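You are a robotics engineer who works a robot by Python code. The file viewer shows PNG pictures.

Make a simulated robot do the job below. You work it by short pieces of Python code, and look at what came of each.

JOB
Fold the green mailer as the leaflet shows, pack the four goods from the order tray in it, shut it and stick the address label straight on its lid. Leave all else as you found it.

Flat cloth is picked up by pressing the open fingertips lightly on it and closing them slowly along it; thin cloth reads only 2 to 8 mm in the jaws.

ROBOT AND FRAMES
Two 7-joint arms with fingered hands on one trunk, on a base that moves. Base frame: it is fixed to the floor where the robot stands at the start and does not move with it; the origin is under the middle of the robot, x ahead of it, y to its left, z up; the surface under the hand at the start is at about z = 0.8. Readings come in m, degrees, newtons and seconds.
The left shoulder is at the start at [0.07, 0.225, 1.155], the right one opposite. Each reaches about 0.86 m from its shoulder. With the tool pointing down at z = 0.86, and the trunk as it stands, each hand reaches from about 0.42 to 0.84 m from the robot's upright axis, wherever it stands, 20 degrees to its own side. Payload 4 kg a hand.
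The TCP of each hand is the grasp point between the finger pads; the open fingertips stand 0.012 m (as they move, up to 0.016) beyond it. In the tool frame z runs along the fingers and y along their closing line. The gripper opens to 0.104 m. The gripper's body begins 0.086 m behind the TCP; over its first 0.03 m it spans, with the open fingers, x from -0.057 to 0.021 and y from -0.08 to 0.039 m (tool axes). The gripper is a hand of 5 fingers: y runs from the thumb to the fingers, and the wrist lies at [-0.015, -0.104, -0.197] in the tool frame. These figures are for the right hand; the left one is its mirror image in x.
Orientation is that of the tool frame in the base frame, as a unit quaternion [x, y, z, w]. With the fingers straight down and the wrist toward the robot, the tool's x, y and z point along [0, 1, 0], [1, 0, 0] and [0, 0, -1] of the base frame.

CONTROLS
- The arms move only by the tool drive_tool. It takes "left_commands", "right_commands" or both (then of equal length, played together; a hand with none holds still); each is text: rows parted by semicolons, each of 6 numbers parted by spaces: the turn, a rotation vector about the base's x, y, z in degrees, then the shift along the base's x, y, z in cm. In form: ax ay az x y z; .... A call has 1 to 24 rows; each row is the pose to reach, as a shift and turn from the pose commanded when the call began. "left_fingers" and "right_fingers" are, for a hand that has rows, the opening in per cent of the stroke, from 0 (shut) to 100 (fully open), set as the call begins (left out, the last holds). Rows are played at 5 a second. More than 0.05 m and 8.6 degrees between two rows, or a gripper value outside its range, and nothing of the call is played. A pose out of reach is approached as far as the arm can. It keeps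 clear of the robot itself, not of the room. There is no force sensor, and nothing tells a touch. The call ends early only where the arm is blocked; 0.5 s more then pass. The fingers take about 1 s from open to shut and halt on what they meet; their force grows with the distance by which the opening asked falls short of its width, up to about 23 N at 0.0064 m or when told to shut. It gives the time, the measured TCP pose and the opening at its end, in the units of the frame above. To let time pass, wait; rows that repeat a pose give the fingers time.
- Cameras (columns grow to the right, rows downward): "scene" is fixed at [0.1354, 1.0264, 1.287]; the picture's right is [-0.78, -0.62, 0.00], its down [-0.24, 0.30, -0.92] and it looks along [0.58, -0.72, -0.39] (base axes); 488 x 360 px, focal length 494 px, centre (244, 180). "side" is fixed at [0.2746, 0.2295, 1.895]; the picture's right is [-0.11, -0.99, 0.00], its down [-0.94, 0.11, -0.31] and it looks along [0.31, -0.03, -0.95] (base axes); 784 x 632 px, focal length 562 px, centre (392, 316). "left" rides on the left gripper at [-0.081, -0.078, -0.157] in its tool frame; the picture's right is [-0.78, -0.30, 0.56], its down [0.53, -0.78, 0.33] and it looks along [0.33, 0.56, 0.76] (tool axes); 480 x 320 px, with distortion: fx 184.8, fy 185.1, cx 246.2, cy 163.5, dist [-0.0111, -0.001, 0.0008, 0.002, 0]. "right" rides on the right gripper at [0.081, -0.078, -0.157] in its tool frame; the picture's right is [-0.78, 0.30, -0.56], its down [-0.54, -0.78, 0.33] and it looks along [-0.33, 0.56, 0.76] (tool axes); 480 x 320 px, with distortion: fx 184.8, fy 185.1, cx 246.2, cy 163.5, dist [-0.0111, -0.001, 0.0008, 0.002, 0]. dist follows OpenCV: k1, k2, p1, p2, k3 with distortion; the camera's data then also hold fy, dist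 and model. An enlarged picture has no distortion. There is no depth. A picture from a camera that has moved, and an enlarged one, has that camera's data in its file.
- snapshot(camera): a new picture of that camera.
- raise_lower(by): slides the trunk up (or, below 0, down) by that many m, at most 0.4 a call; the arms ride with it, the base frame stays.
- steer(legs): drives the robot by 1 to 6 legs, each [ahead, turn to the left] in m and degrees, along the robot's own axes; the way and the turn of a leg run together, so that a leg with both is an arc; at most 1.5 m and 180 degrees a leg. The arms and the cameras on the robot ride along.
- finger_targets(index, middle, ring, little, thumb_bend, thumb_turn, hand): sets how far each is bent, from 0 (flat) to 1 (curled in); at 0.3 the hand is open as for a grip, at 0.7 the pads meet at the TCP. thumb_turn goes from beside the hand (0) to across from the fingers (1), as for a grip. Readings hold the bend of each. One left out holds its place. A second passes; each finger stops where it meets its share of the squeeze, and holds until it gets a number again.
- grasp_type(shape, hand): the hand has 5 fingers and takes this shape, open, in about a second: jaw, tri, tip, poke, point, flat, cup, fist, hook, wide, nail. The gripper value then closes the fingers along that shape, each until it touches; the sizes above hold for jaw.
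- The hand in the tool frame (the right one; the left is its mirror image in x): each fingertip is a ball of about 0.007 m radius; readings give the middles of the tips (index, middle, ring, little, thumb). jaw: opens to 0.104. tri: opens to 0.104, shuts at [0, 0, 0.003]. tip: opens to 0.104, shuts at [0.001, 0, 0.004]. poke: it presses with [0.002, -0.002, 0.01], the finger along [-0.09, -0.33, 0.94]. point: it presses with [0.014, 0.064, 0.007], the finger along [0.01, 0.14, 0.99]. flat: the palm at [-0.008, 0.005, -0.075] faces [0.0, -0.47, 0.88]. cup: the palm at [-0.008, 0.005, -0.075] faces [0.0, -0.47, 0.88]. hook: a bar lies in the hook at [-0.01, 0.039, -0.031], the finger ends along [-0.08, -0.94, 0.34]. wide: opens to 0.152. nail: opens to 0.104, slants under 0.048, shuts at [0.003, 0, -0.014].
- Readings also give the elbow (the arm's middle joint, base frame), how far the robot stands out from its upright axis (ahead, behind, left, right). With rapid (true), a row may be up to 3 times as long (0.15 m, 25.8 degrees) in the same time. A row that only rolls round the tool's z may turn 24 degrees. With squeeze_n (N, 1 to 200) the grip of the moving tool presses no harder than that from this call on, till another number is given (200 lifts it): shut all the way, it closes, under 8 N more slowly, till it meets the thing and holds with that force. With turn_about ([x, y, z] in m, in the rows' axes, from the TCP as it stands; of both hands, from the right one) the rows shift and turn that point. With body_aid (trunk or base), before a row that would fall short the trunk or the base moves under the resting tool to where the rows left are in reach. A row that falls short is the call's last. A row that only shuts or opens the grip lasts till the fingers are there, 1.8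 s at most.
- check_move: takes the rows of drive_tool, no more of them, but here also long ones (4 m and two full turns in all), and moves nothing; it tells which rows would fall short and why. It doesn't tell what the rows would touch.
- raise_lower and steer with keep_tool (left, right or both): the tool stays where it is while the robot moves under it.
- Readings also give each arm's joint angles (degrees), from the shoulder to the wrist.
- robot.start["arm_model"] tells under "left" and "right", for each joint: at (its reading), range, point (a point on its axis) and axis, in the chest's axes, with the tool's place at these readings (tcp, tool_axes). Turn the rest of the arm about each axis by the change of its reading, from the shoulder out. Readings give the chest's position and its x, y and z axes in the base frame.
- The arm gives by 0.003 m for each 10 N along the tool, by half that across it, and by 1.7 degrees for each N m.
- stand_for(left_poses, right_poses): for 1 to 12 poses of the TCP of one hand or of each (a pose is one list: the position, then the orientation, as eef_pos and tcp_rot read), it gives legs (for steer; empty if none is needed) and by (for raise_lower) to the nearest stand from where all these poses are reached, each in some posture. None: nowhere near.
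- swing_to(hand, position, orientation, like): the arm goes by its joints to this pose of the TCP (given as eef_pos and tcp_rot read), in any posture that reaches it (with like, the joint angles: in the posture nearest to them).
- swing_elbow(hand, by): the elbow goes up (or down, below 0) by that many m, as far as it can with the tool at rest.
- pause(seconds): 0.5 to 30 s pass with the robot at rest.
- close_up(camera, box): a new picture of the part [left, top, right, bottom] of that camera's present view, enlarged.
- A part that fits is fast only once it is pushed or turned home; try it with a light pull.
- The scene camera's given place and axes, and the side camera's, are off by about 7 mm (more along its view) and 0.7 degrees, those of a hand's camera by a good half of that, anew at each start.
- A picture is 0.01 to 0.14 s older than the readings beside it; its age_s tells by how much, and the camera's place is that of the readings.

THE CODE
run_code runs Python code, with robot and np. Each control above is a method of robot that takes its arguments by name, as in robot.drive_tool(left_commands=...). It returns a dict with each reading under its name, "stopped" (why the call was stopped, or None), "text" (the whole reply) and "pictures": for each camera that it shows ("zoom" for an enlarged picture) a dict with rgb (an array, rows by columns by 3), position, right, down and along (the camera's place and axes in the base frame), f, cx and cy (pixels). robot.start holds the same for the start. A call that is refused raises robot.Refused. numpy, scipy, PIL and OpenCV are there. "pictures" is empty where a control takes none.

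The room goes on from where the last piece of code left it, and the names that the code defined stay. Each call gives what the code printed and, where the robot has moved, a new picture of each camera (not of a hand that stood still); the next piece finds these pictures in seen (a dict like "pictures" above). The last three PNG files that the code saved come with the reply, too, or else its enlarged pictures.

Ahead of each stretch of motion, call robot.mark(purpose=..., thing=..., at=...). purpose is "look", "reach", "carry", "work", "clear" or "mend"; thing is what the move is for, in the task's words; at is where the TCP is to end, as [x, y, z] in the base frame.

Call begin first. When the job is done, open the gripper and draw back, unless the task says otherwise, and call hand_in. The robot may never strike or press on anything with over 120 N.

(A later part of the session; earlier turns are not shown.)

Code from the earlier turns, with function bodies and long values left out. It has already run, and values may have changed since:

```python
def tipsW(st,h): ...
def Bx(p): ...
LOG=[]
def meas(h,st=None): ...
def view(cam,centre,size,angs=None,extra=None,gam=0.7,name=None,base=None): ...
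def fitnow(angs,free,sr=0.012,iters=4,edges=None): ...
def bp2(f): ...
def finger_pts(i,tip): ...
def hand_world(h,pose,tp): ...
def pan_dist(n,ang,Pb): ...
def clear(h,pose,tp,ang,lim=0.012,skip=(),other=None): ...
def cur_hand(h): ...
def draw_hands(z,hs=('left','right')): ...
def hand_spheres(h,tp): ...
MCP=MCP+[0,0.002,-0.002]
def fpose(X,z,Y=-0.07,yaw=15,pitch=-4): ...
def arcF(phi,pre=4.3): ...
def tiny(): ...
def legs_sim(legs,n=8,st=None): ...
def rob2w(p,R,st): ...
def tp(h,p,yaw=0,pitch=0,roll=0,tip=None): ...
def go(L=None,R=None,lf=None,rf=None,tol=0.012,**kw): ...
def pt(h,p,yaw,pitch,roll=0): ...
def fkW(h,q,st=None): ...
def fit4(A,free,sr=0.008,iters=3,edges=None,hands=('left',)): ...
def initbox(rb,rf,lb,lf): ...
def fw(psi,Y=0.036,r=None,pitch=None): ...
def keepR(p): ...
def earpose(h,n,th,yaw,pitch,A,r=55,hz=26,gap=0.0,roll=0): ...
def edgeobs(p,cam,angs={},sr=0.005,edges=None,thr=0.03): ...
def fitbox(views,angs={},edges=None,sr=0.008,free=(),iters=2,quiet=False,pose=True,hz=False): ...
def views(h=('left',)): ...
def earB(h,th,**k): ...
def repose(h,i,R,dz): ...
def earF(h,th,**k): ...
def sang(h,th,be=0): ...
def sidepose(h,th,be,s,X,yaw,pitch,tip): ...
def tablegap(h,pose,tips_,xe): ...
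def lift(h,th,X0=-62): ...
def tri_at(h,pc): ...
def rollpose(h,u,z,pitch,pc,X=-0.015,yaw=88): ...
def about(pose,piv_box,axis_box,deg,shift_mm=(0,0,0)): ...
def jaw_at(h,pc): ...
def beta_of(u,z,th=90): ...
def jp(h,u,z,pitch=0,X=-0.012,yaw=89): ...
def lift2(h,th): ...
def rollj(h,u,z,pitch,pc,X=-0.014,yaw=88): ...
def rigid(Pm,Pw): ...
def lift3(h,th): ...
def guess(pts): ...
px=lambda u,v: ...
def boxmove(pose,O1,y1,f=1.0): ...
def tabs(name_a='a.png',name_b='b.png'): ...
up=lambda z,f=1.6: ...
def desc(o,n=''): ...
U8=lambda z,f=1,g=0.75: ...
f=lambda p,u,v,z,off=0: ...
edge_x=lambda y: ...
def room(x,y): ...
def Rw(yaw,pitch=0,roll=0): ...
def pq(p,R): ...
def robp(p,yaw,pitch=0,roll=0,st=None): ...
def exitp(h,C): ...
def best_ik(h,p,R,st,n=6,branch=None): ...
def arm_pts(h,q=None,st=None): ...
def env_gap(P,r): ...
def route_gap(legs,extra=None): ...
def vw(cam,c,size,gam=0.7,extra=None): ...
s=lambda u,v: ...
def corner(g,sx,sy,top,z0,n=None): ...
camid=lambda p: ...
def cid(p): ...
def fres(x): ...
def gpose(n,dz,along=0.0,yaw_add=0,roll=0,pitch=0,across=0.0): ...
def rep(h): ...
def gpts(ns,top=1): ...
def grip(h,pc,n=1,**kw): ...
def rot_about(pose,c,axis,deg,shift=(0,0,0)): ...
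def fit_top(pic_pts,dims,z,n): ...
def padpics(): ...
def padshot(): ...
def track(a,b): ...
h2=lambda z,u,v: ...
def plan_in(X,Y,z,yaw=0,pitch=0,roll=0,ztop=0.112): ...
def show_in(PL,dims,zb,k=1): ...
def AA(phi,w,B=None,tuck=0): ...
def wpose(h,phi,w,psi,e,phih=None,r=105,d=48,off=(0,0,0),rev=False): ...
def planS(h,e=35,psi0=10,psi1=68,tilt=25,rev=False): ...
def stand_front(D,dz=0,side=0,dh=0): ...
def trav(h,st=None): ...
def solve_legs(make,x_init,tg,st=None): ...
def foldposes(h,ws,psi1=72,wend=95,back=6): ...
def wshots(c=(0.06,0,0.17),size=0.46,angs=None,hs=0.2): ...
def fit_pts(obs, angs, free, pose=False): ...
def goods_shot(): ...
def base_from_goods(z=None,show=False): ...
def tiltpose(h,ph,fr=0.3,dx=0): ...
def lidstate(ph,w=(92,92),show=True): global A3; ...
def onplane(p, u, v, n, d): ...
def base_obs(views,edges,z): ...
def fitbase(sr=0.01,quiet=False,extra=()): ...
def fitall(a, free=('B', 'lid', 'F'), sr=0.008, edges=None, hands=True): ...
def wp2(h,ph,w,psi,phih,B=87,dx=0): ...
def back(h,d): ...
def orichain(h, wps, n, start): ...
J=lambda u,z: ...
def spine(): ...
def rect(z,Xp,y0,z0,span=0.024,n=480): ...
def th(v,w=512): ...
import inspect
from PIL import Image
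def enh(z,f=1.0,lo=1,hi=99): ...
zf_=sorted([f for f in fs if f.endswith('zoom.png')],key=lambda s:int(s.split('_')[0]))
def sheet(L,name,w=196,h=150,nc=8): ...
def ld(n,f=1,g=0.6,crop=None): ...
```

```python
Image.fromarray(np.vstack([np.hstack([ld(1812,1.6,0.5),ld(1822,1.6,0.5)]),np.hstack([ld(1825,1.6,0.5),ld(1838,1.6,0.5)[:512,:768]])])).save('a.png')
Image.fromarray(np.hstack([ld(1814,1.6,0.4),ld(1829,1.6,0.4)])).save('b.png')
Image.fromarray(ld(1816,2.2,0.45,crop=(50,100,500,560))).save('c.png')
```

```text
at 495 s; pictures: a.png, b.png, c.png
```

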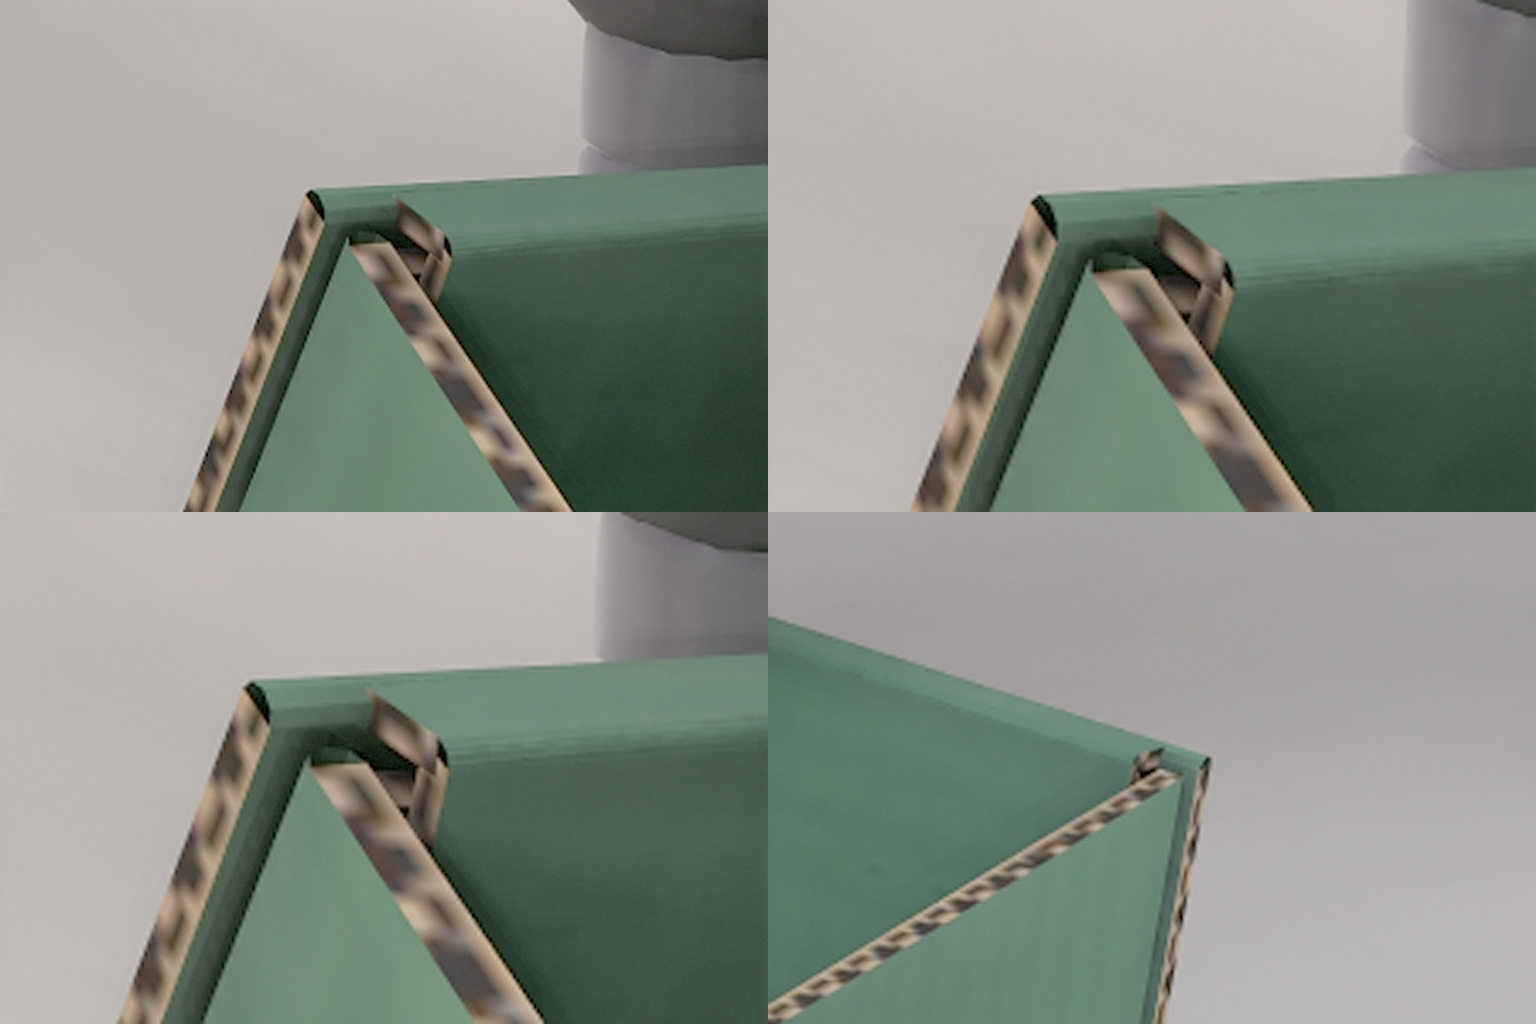

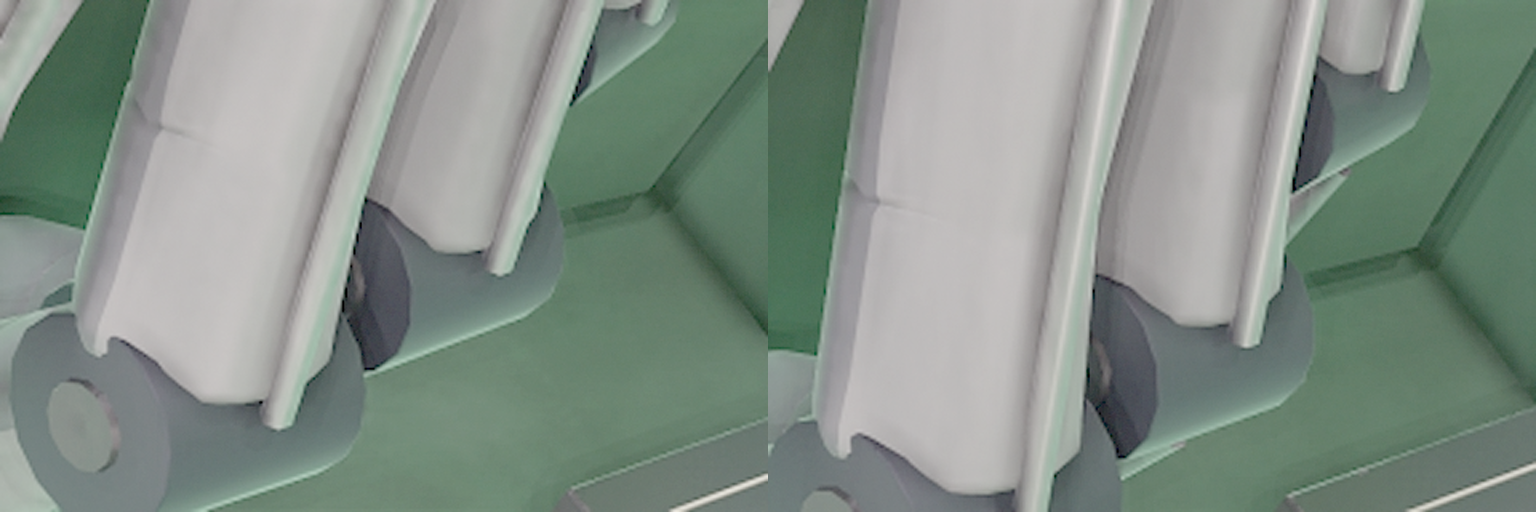

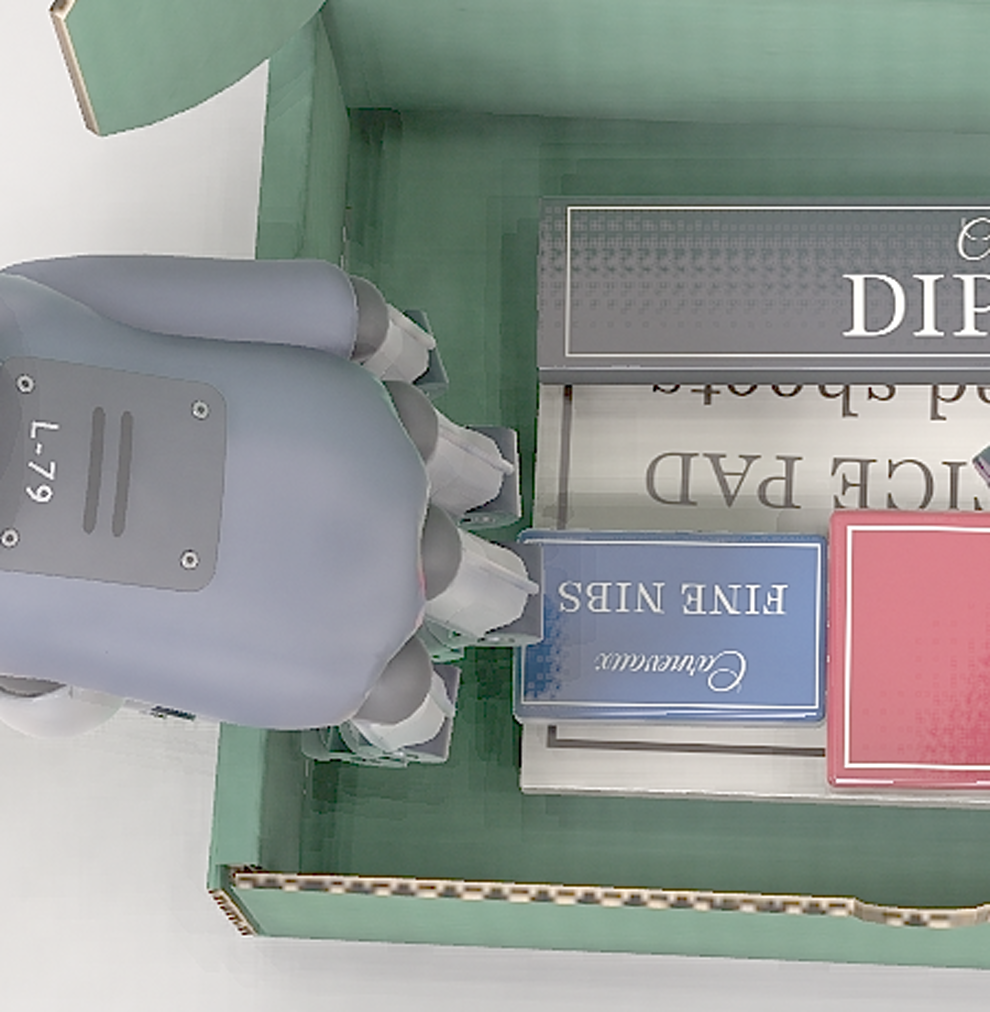

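```python
D={i:{} for i in range(5)}
for e in LOG:
    for h in ('left','right'):
        if h+'_bend' in e and h+'_fingertips' in e:
            for i in range(5):
                t=np.array(e[h+'_fingertips'][i])*1e3*[(1 if h=='left' else -1),1,1]
                key=(e[h+'_bend'][i],e[h+'_bend'][5]) if i==4 else e[h+'_bend'][i]
                D[i].setdefault(key,[]).append((t.round(0).tolist(),e[h+'_shape']))
for i in range(5):
    print('finger',i)
    for k in sorted(D[i]): print('  ',k,len(D[i][k]),D[i][k][-1],end='')
    print()
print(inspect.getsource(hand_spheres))
```

```text
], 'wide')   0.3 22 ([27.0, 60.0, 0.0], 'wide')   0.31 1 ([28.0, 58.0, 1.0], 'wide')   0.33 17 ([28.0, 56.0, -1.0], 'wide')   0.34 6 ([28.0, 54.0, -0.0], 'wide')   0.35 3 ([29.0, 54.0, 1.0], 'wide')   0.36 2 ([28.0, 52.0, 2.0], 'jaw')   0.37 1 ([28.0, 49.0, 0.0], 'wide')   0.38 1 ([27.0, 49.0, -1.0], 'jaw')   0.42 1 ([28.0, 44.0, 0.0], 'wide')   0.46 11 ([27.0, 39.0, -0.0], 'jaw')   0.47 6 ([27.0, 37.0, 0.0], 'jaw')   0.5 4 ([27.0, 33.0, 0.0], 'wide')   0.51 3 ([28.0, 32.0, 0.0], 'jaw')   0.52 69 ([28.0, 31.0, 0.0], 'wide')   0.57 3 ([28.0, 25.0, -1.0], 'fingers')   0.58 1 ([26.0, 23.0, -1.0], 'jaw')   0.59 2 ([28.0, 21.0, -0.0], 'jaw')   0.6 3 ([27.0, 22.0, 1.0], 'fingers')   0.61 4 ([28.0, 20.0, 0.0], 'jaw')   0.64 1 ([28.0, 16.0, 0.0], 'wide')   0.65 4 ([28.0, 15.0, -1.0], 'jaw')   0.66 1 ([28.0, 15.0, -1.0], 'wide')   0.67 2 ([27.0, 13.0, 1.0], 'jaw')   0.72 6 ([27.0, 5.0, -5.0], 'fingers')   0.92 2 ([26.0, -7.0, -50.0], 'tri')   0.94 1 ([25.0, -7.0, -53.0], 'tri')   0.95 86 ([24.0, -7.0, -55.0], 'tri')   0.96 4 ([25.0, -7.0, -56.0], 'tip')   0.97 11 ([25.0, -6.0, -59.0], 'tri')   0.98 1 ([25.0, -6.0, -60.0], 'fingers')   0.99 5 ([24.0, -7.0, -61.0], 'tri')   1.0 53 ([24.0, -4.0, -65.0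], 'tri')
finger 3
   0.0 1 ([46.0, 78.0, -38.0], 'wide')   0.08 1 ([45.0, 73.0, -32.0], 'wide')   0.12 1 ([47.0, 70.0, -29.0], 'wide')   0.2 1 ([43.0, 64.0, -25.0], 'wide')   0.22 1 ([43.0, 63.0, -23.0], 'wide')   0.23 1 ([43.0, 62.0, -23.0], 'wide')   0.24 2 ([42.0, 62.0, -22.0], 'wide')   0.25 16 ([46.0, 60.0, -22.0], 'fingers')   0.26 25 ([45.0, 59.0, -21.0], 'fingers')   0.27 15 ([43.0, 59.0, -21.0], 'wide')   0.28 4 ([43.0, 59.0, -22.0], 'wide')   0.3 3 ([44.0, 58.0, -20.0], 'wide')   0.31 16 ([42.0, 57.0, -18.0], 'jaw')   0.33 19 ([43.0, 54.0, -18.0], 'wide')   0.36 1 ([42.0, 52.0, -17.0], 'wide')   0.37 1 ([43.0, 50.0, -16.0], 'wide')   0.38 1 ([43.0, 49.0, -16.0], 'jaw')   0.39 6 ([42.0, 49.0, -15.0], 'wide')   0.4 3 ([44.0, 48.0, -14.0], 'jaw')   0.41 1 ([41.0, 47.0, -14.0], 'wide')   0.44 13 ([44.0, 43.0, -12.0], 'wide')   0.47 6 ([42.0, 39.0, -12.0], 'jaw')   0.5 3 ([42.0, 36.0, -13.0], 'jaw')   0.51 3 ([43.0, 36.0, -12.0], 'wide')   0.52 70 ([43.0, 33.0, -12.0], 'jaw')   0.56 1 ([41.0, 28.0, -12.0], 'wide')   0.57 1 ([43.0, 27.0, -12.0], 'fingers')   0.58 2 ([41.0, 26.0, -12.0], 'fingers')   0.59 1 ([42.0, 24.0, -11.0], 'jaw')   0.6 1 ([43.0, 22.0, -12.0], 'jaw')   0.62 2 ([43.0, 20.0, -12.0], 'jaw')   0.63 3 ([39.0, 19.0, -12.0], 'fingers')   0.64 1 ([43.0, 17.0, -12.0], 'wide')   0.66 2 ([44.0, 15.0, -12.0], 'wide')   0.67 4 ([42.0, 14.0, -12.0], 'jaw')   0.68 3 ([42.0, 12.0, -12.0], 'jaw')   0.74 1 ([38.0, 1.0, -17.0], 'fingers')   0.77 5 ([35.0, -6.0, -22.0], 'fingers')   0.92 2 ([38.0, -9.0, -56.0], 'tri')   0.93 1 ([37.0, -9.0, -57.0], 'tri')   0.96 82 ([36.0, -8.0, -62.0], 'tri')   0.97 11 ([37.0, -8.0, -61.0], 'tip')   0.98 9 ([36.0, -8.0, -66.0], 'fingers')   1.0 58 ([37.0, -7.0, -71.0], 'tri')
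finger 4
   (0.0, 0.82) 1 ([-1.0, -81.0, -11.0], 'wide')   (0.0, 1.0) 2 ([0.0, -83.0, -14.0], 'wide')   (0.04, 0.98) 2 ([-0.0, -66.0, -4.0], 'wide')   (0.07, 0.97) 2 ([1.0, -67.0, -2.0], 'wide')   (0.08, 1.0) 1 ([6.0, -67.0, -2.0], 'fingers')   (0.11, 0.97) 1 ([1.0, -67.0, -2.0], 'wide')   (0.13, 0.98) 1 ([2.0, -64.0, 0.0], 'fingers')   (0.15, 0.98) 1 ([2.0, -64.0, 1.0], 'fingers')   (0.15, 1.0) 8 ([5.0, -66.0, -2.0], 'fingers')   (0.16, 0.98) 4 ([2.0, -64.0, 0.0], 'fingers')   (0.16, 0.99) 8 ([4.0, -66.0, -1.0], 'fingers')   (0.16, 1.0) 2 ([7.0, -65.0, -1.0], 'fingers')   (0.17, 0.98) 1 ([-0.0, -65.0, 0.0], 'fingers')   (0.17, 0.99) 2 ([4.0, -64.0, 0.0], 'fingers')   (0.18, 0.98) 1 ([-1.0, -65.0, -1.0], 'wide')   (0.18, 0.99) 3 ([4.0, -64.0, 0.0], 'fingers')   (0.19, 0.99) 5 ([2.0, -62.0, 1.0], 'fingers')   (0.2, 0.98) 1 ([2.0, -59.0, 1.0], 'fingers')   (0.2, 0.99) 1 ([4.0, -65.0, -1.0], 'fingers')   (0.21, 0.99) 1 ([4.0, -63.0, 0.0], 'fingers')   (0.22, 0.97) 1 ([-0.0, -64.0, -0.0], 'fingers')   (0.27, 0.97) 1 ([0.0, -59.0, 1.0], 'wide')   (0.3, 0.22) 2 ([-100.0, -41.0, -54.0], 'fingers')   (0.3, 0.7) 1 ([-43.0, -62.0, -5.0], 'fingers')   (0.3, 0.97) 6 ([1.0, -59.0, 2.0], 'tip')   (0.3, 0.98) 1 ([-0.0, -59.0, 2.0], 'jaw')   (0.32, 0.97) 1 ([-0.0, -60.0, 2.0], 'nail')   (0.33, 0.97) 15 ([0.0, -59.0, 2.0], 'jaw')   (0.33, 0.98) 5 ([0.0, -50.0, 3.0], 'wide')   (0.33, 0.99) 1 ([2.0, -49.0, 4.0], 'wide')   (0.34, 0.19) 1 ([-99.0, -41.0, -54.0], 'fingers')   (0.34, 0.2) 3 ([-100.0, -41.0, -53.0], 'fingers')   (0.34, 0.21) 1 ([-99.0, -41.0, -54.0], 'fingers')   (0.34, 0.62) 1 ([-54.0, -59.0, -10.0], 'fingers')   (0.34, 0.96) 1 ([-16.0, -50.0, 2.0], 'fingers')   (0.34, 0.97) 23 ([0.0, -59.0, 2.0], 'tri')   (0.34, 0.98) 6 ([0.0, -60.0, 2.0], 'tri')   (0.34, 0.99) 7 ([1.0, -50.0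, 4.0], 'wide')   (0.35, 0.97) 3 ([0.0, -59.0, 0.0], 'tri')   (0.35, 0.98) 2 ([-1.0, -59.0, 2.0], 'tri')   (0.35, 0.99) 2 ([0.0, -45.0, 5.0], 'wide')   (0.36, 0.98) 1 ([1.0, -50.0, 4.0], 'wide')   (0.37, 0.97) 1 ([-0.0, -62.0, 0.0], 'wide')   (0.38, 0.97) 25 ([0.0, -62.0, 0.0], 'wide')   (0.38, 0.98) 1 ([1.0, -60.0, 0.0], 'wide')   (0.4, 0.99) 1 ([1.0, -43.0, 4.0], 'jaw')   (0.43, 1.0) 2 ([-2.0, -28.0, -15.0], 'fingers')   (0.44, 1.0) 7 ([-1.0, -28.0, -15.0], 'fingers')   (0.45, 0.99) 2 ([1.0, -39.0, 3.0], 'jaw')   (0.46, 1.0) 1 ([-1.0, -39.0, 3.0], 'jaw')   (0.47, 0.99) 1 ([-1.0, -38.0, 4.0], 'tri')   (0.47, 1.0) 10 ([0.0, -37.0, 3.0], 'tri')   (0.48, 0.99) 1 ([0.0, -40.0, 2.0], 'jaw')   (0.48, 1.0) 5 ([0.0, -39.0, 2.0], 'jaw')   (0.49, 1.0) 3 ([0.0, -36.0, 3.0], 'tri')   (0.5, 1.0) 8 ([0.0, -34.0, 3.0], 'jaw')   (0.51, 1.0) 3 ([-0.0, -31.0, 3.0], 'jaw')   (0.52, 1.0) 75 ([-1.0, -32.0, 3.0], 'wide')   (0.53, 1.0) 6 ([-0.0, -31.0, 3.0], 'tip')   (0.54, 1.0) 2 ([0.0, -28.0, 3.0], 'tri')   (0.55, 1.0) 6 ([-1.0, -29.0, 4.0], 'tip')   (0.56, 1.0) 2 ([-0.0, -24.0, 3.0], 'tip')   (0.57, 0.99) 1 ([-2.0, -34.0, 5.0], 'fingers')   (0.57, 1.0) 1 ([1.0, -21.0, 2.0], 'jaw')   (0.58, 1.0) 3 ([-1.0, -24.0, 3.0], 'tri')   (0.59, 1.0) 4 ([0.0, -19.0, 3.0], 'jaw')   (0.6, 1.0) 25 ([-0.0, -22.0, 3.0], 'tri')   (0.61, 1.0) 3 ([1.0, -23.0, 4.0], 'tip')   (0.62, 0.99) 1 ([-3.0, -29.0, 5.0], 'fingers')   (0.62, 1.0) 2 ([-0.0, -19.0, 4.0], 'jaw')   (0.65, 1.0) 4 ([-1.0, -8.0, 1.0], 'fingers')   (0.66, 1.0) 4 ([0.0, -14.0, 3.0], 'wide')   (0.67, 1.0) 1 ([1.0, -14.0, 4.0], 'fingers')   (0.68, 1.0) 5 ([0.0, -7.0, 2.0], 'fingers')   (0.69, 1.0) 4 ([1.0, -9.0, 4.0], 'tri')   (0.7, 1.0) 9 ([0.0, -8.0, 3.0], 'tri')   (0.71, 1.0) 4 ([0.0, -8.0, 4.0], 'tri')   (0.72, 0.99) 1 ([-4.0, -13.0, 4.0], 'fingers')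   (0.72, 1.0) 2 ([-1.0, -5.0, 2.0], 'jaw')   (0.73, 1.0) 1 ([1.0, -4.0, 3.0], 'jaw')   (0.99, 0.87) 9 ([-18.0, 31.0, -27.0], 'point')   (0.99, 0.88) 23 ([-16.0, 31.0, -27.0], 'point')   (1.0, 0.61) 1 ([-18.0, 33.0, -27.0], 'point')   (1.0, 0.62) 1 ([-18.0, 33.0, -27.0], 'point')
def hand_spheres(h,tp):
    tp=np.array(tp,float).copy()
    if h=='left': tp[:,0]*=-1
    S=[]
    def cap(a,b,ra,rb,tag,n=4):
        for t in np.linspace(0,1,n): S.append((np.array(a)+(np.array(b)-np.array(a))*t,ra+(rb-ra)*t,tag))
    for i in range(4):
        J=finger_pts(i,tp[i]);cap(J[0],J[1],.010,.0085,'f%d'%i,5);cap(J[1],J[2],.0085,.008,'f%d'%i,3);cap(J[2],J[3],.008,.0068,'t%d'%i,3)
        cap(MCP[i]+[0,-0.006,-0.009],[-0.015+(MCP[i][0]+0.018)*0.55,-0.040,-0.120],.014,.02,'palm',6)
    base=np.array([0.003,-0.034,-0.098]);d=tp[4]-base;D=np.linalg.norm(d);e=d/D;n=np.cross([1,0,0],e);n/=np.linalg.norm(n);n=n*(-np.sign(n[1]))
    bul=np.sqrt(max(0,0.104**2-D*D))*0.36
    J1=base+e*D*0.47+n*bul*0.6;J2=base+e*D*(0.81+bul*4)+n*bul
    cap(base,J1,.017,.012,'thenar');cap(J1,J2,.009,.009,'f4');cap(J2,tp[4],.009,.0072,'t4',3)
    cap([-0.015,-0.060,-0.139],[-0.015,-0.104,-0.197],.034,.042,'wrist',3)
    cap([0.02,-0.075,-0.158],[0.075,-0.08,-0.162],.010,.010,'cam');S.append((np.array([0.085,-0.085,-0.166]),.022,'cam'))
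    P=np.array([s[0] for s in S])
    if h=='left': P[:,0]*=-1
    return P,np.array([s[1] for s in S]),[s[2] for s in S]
at 495 s; pictures: none, as the robot has not moved
```

```python
print(MCP)
for i in range(2):
    print('finger',i,[(k,D[i][k][-1][0]) for k in sorted(D[i]) if k>0.55])
for i,t in ((0,(0.006,0.007,0.004)),(1,(-0.011,0.007,0.004)),(2,(-0.027,0.008,0)),(2,(-0.027,0.005,-0.005)),(2,(-0.026,-0.007,-0.03)),(3,(-0.042,0.01,-0.012))):
    print(i,(np.array(finger_pts(i,np.array(t)))*1e3).round(0).tolist())
z1=view('left',Bx(meas('right')[0])+[-0.02,-0.03,0.05],0.25,gam=0.5); z2=view('scene',Bx(meas('right')[0])+[-0.02,-0.03,0.05],0.25,gam=0.5)
Image.fromarray(up(z1,2)).save('a.png');Image.fromarray(up(z2,2)).save('b.png')
```

```text
[[ 0.009  0.026 -0.066]
 [-0.01   0.03  -0.071]
 [-0.028  0.027 -0.072]
 [-0.045  0.02  -0.074]]
finger 0 [(0.56, [0.0, 23.0, 5.0]), (0.57, [-7.0, 23.0, 4.0]), (0.58, [-6.0, 22.0, 4.0]), (0.59, [-9.0, 21.0, 4.0]), (0.6, [-6.0, 19.0, 4.0]), (0.61, [-8.0, 22.0, 2.0]), (0.62, [-6.0, 17.0, 4.0]), (0.64, [-1.0, 29.0, -14.0]), (0.65, [-1.0, 27.0, -14.0]), (0.66, [-7.0, 13.0, 4.0]), (0.67, [-10.0, 5.0, 5.0]), (0.68, [-7.0, 12.0, 3.0]), (0.69, [-9.0, 2.0, 4.0]), (0.7, [-7.0, 5.0, 4.0]), (0.71, [-9.0, 4.0, 3.0]), (0.82, [-6.0, 0.0, -27.0]), (0.93, [-4.0, -14.0, -45.0])]
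finger 1 [(0.56, [9.0, 26.0, 4.0]), (0.57, [11.0, 26.0, 0.0]), (0.58, [11.0, 23.0, 2.0]), (0.59, [8.0, 22.0, 4.0]), (0.6, [9.0, 21.0, 3.0]), (0.61, [11.0, 20.0, 5.0]), (0.62, [11.0, 19.0, 2.0]), (0.65, [10.0, 14.0, 4.0]), (0.66, [11.0, 13.0, 2.0]), (0.67, [10.0, 12.0, 2.0]), (0.68, [10.0, 11.0, 3.0]), (0.69, [12.0, 6.0, 5.0]), (0.7, [11.0, 6.0, 5.0]), (0.71, [8.0, 3.0, 3.0]), (0.72, [12.0, 0.0, 5.0]), (0.73, [9.0, 2.0, -4.0]), (0.78, [11.0, 7.0, -23.0]), (0.9, [8.0, -4.0, -43.0]), (0.93, [7.0, -4.0, -46.0]), (0.94, [9.0, -4.0, -48.0]), (0.97, [8.0, -3.0, -54.0]), (0.98, [9.0, -4.0, -54.0]), (0.99, [10.0, -7.0, -55.0]), (1.0, [9.0, -2.0, -57.0])]
0 [[9.0, 26.0, -66.0], [7.0, 25.0, -28.0], [7.0, 16.0, -8.0], [6.0, 7.0, 4.0]]
1 [[-10.0, 30.0, -71.0], [-11.0, 30.0, -29.0], [-11.0, 19.0, -7.0], [-11.0, 7.0, 4.0]]
2 [[-28.0, 27.0, -72.0], [-27.0, 26.0, -33.0], [-27.0, 17.0, -12.0], [-27.0, 8.0, 0.0]]
2 [[-28.0, 27.0, -72.0], [-27.0, 30.0, -33.0], [-27.0, 17.0, -14.0], [-27.0, 5.0, -5.0]]
2 [[-28.0, 27.0, -72.0], [-27.0, 28.0, -33.0], [-26.0, 7.0, -24.0], [-26.0, -7.0, -30.0]]
3 [[-45.0, 20.0, -74.0], [-44.0, 21.0, -43.0], [-43.0, 16.0, -25.0], [-42.0, 10.0, -12.0]]
at 495 s; pictures: a.png, b.png
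```

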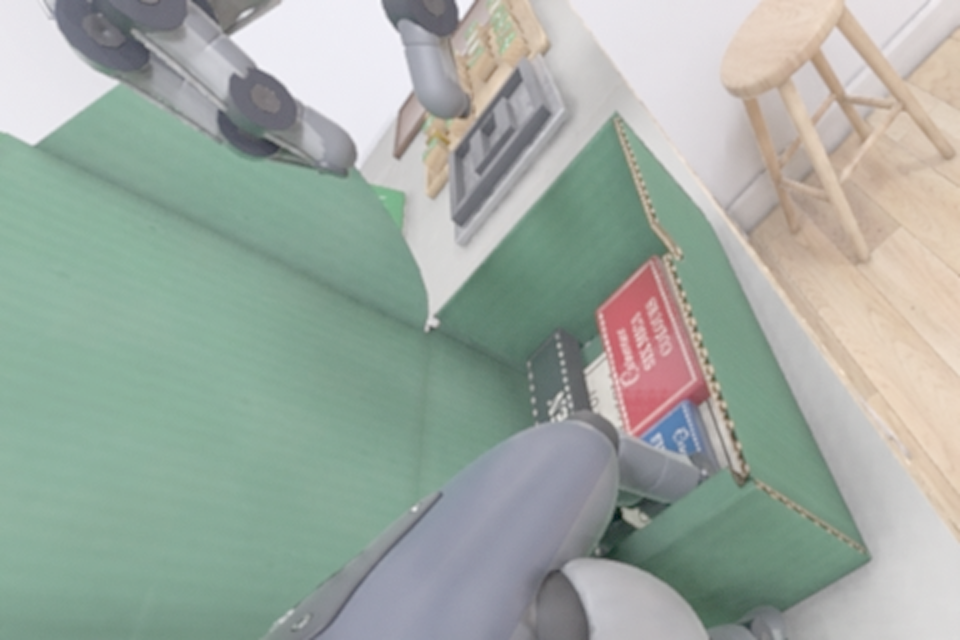

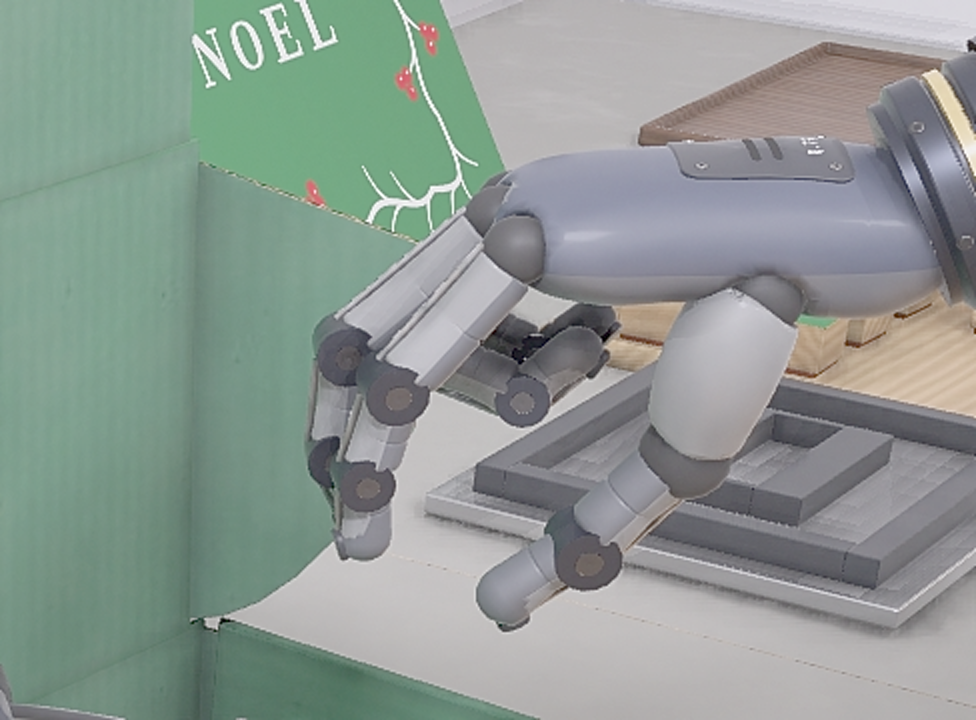

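```python
ids=[int(f.split('_')[0]) for f in zf_]
sheet([f for f in zf_ if 380<=int(f.split('_')[0])<=700][:96],'a.png',w=130,h=100,nc=12)
sheet([f for f in zf_ if 380<=int(f.split('_')[0])<=1100][96:192],'b.png',w=130,h=100,nc=12)
sheet([f for f in zf_ if 380<=int(f.split('_')[0])<=1400][192:288],'c.png',w=130,h=100,nc=12)
```

```text
at 495 s; pictures: a.png, b.png, c.png
```

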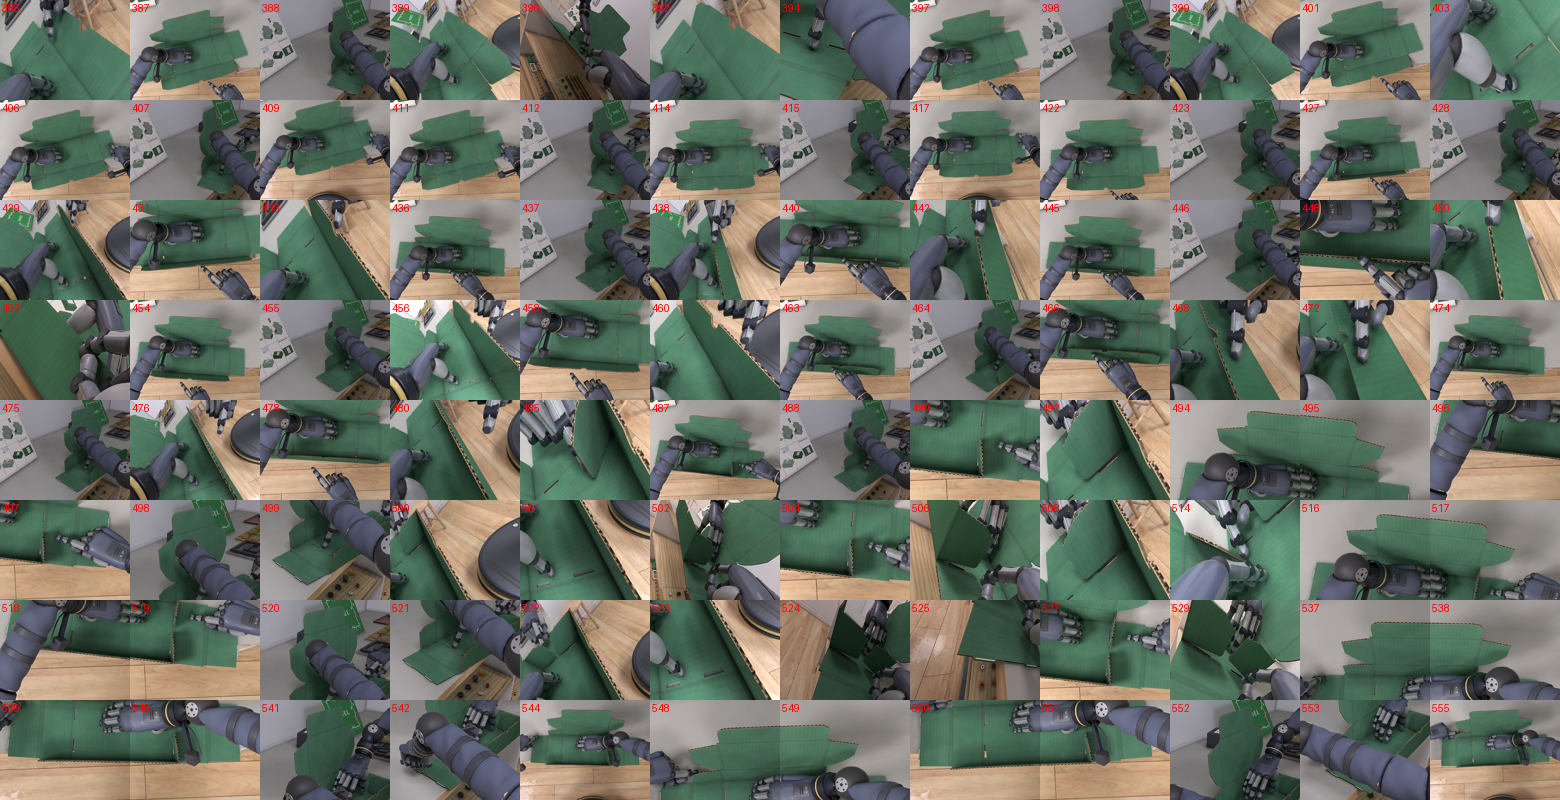

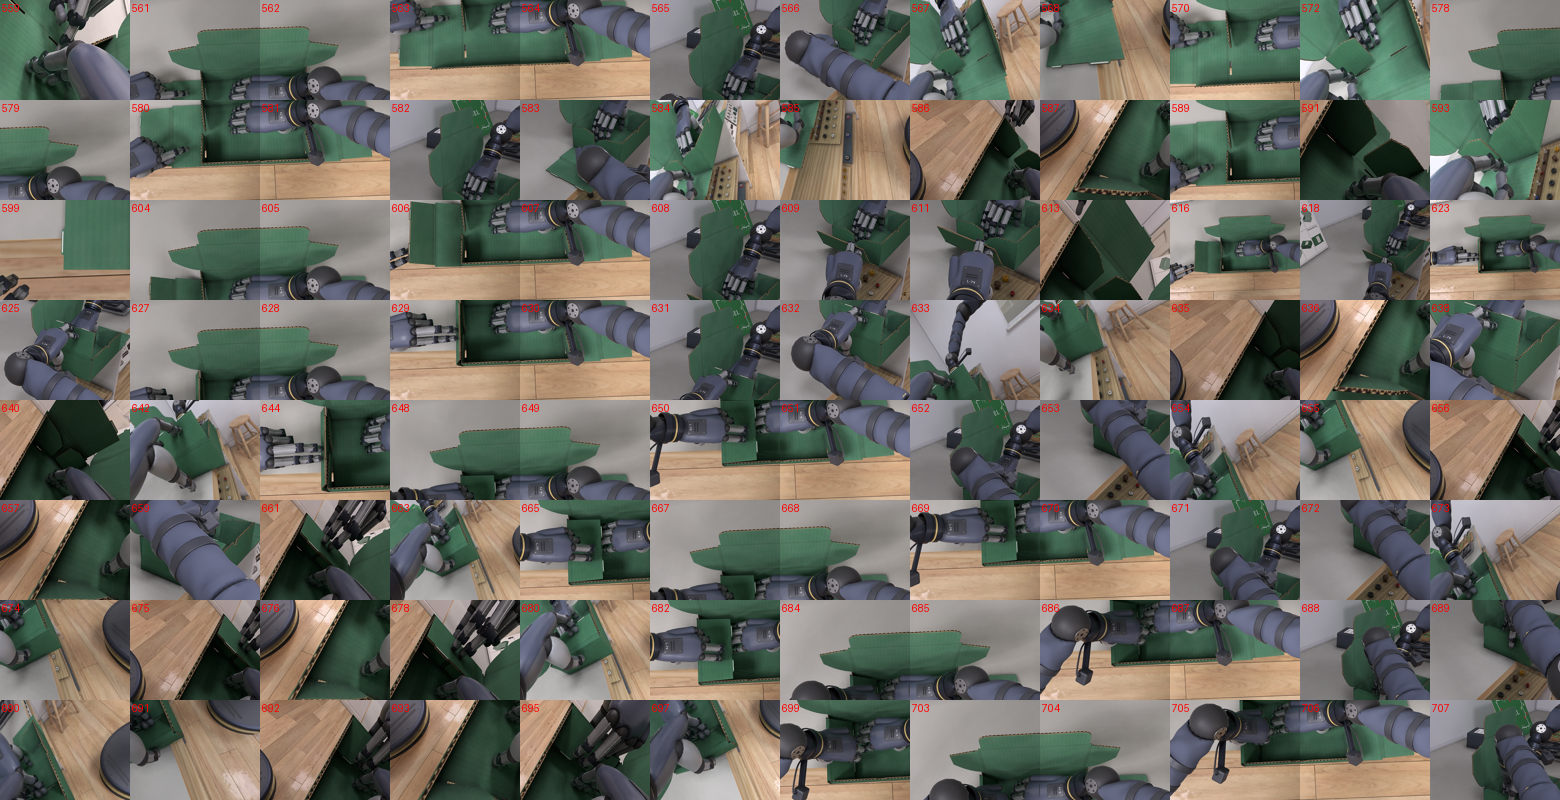

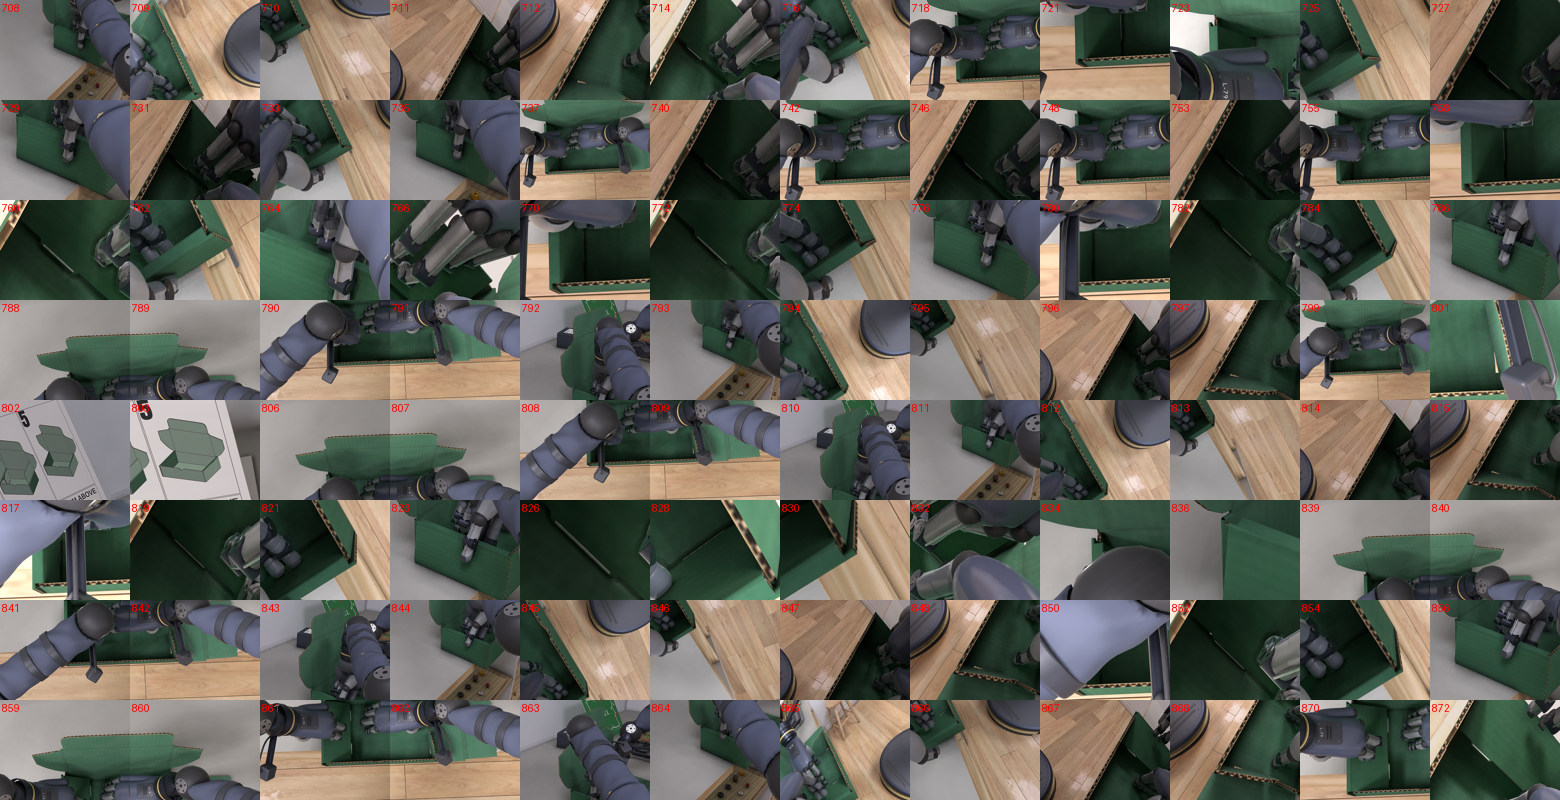

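```python
Image.fromarray(np.vstack([np.hstack([ld(782,1.6,0.35),ld(826,1.6,0.35)]),np.hstack([ld(852,1.6,0.35),ld(819,1.6,0.35)])])).save('a.png')
sheet([f for f in zf_ if 873<=int(f.split('_')[0])<=1400][:96],'b.png',w=130,h=100,nc=12)
sheet([f for f in zf_ if 873<=int(f.split('_')[0])<=1400][96:192],'c.png',w=130,h=100,nc=12)
```

```text
at 495 s; pictures: a.png, b.png, c.png
```

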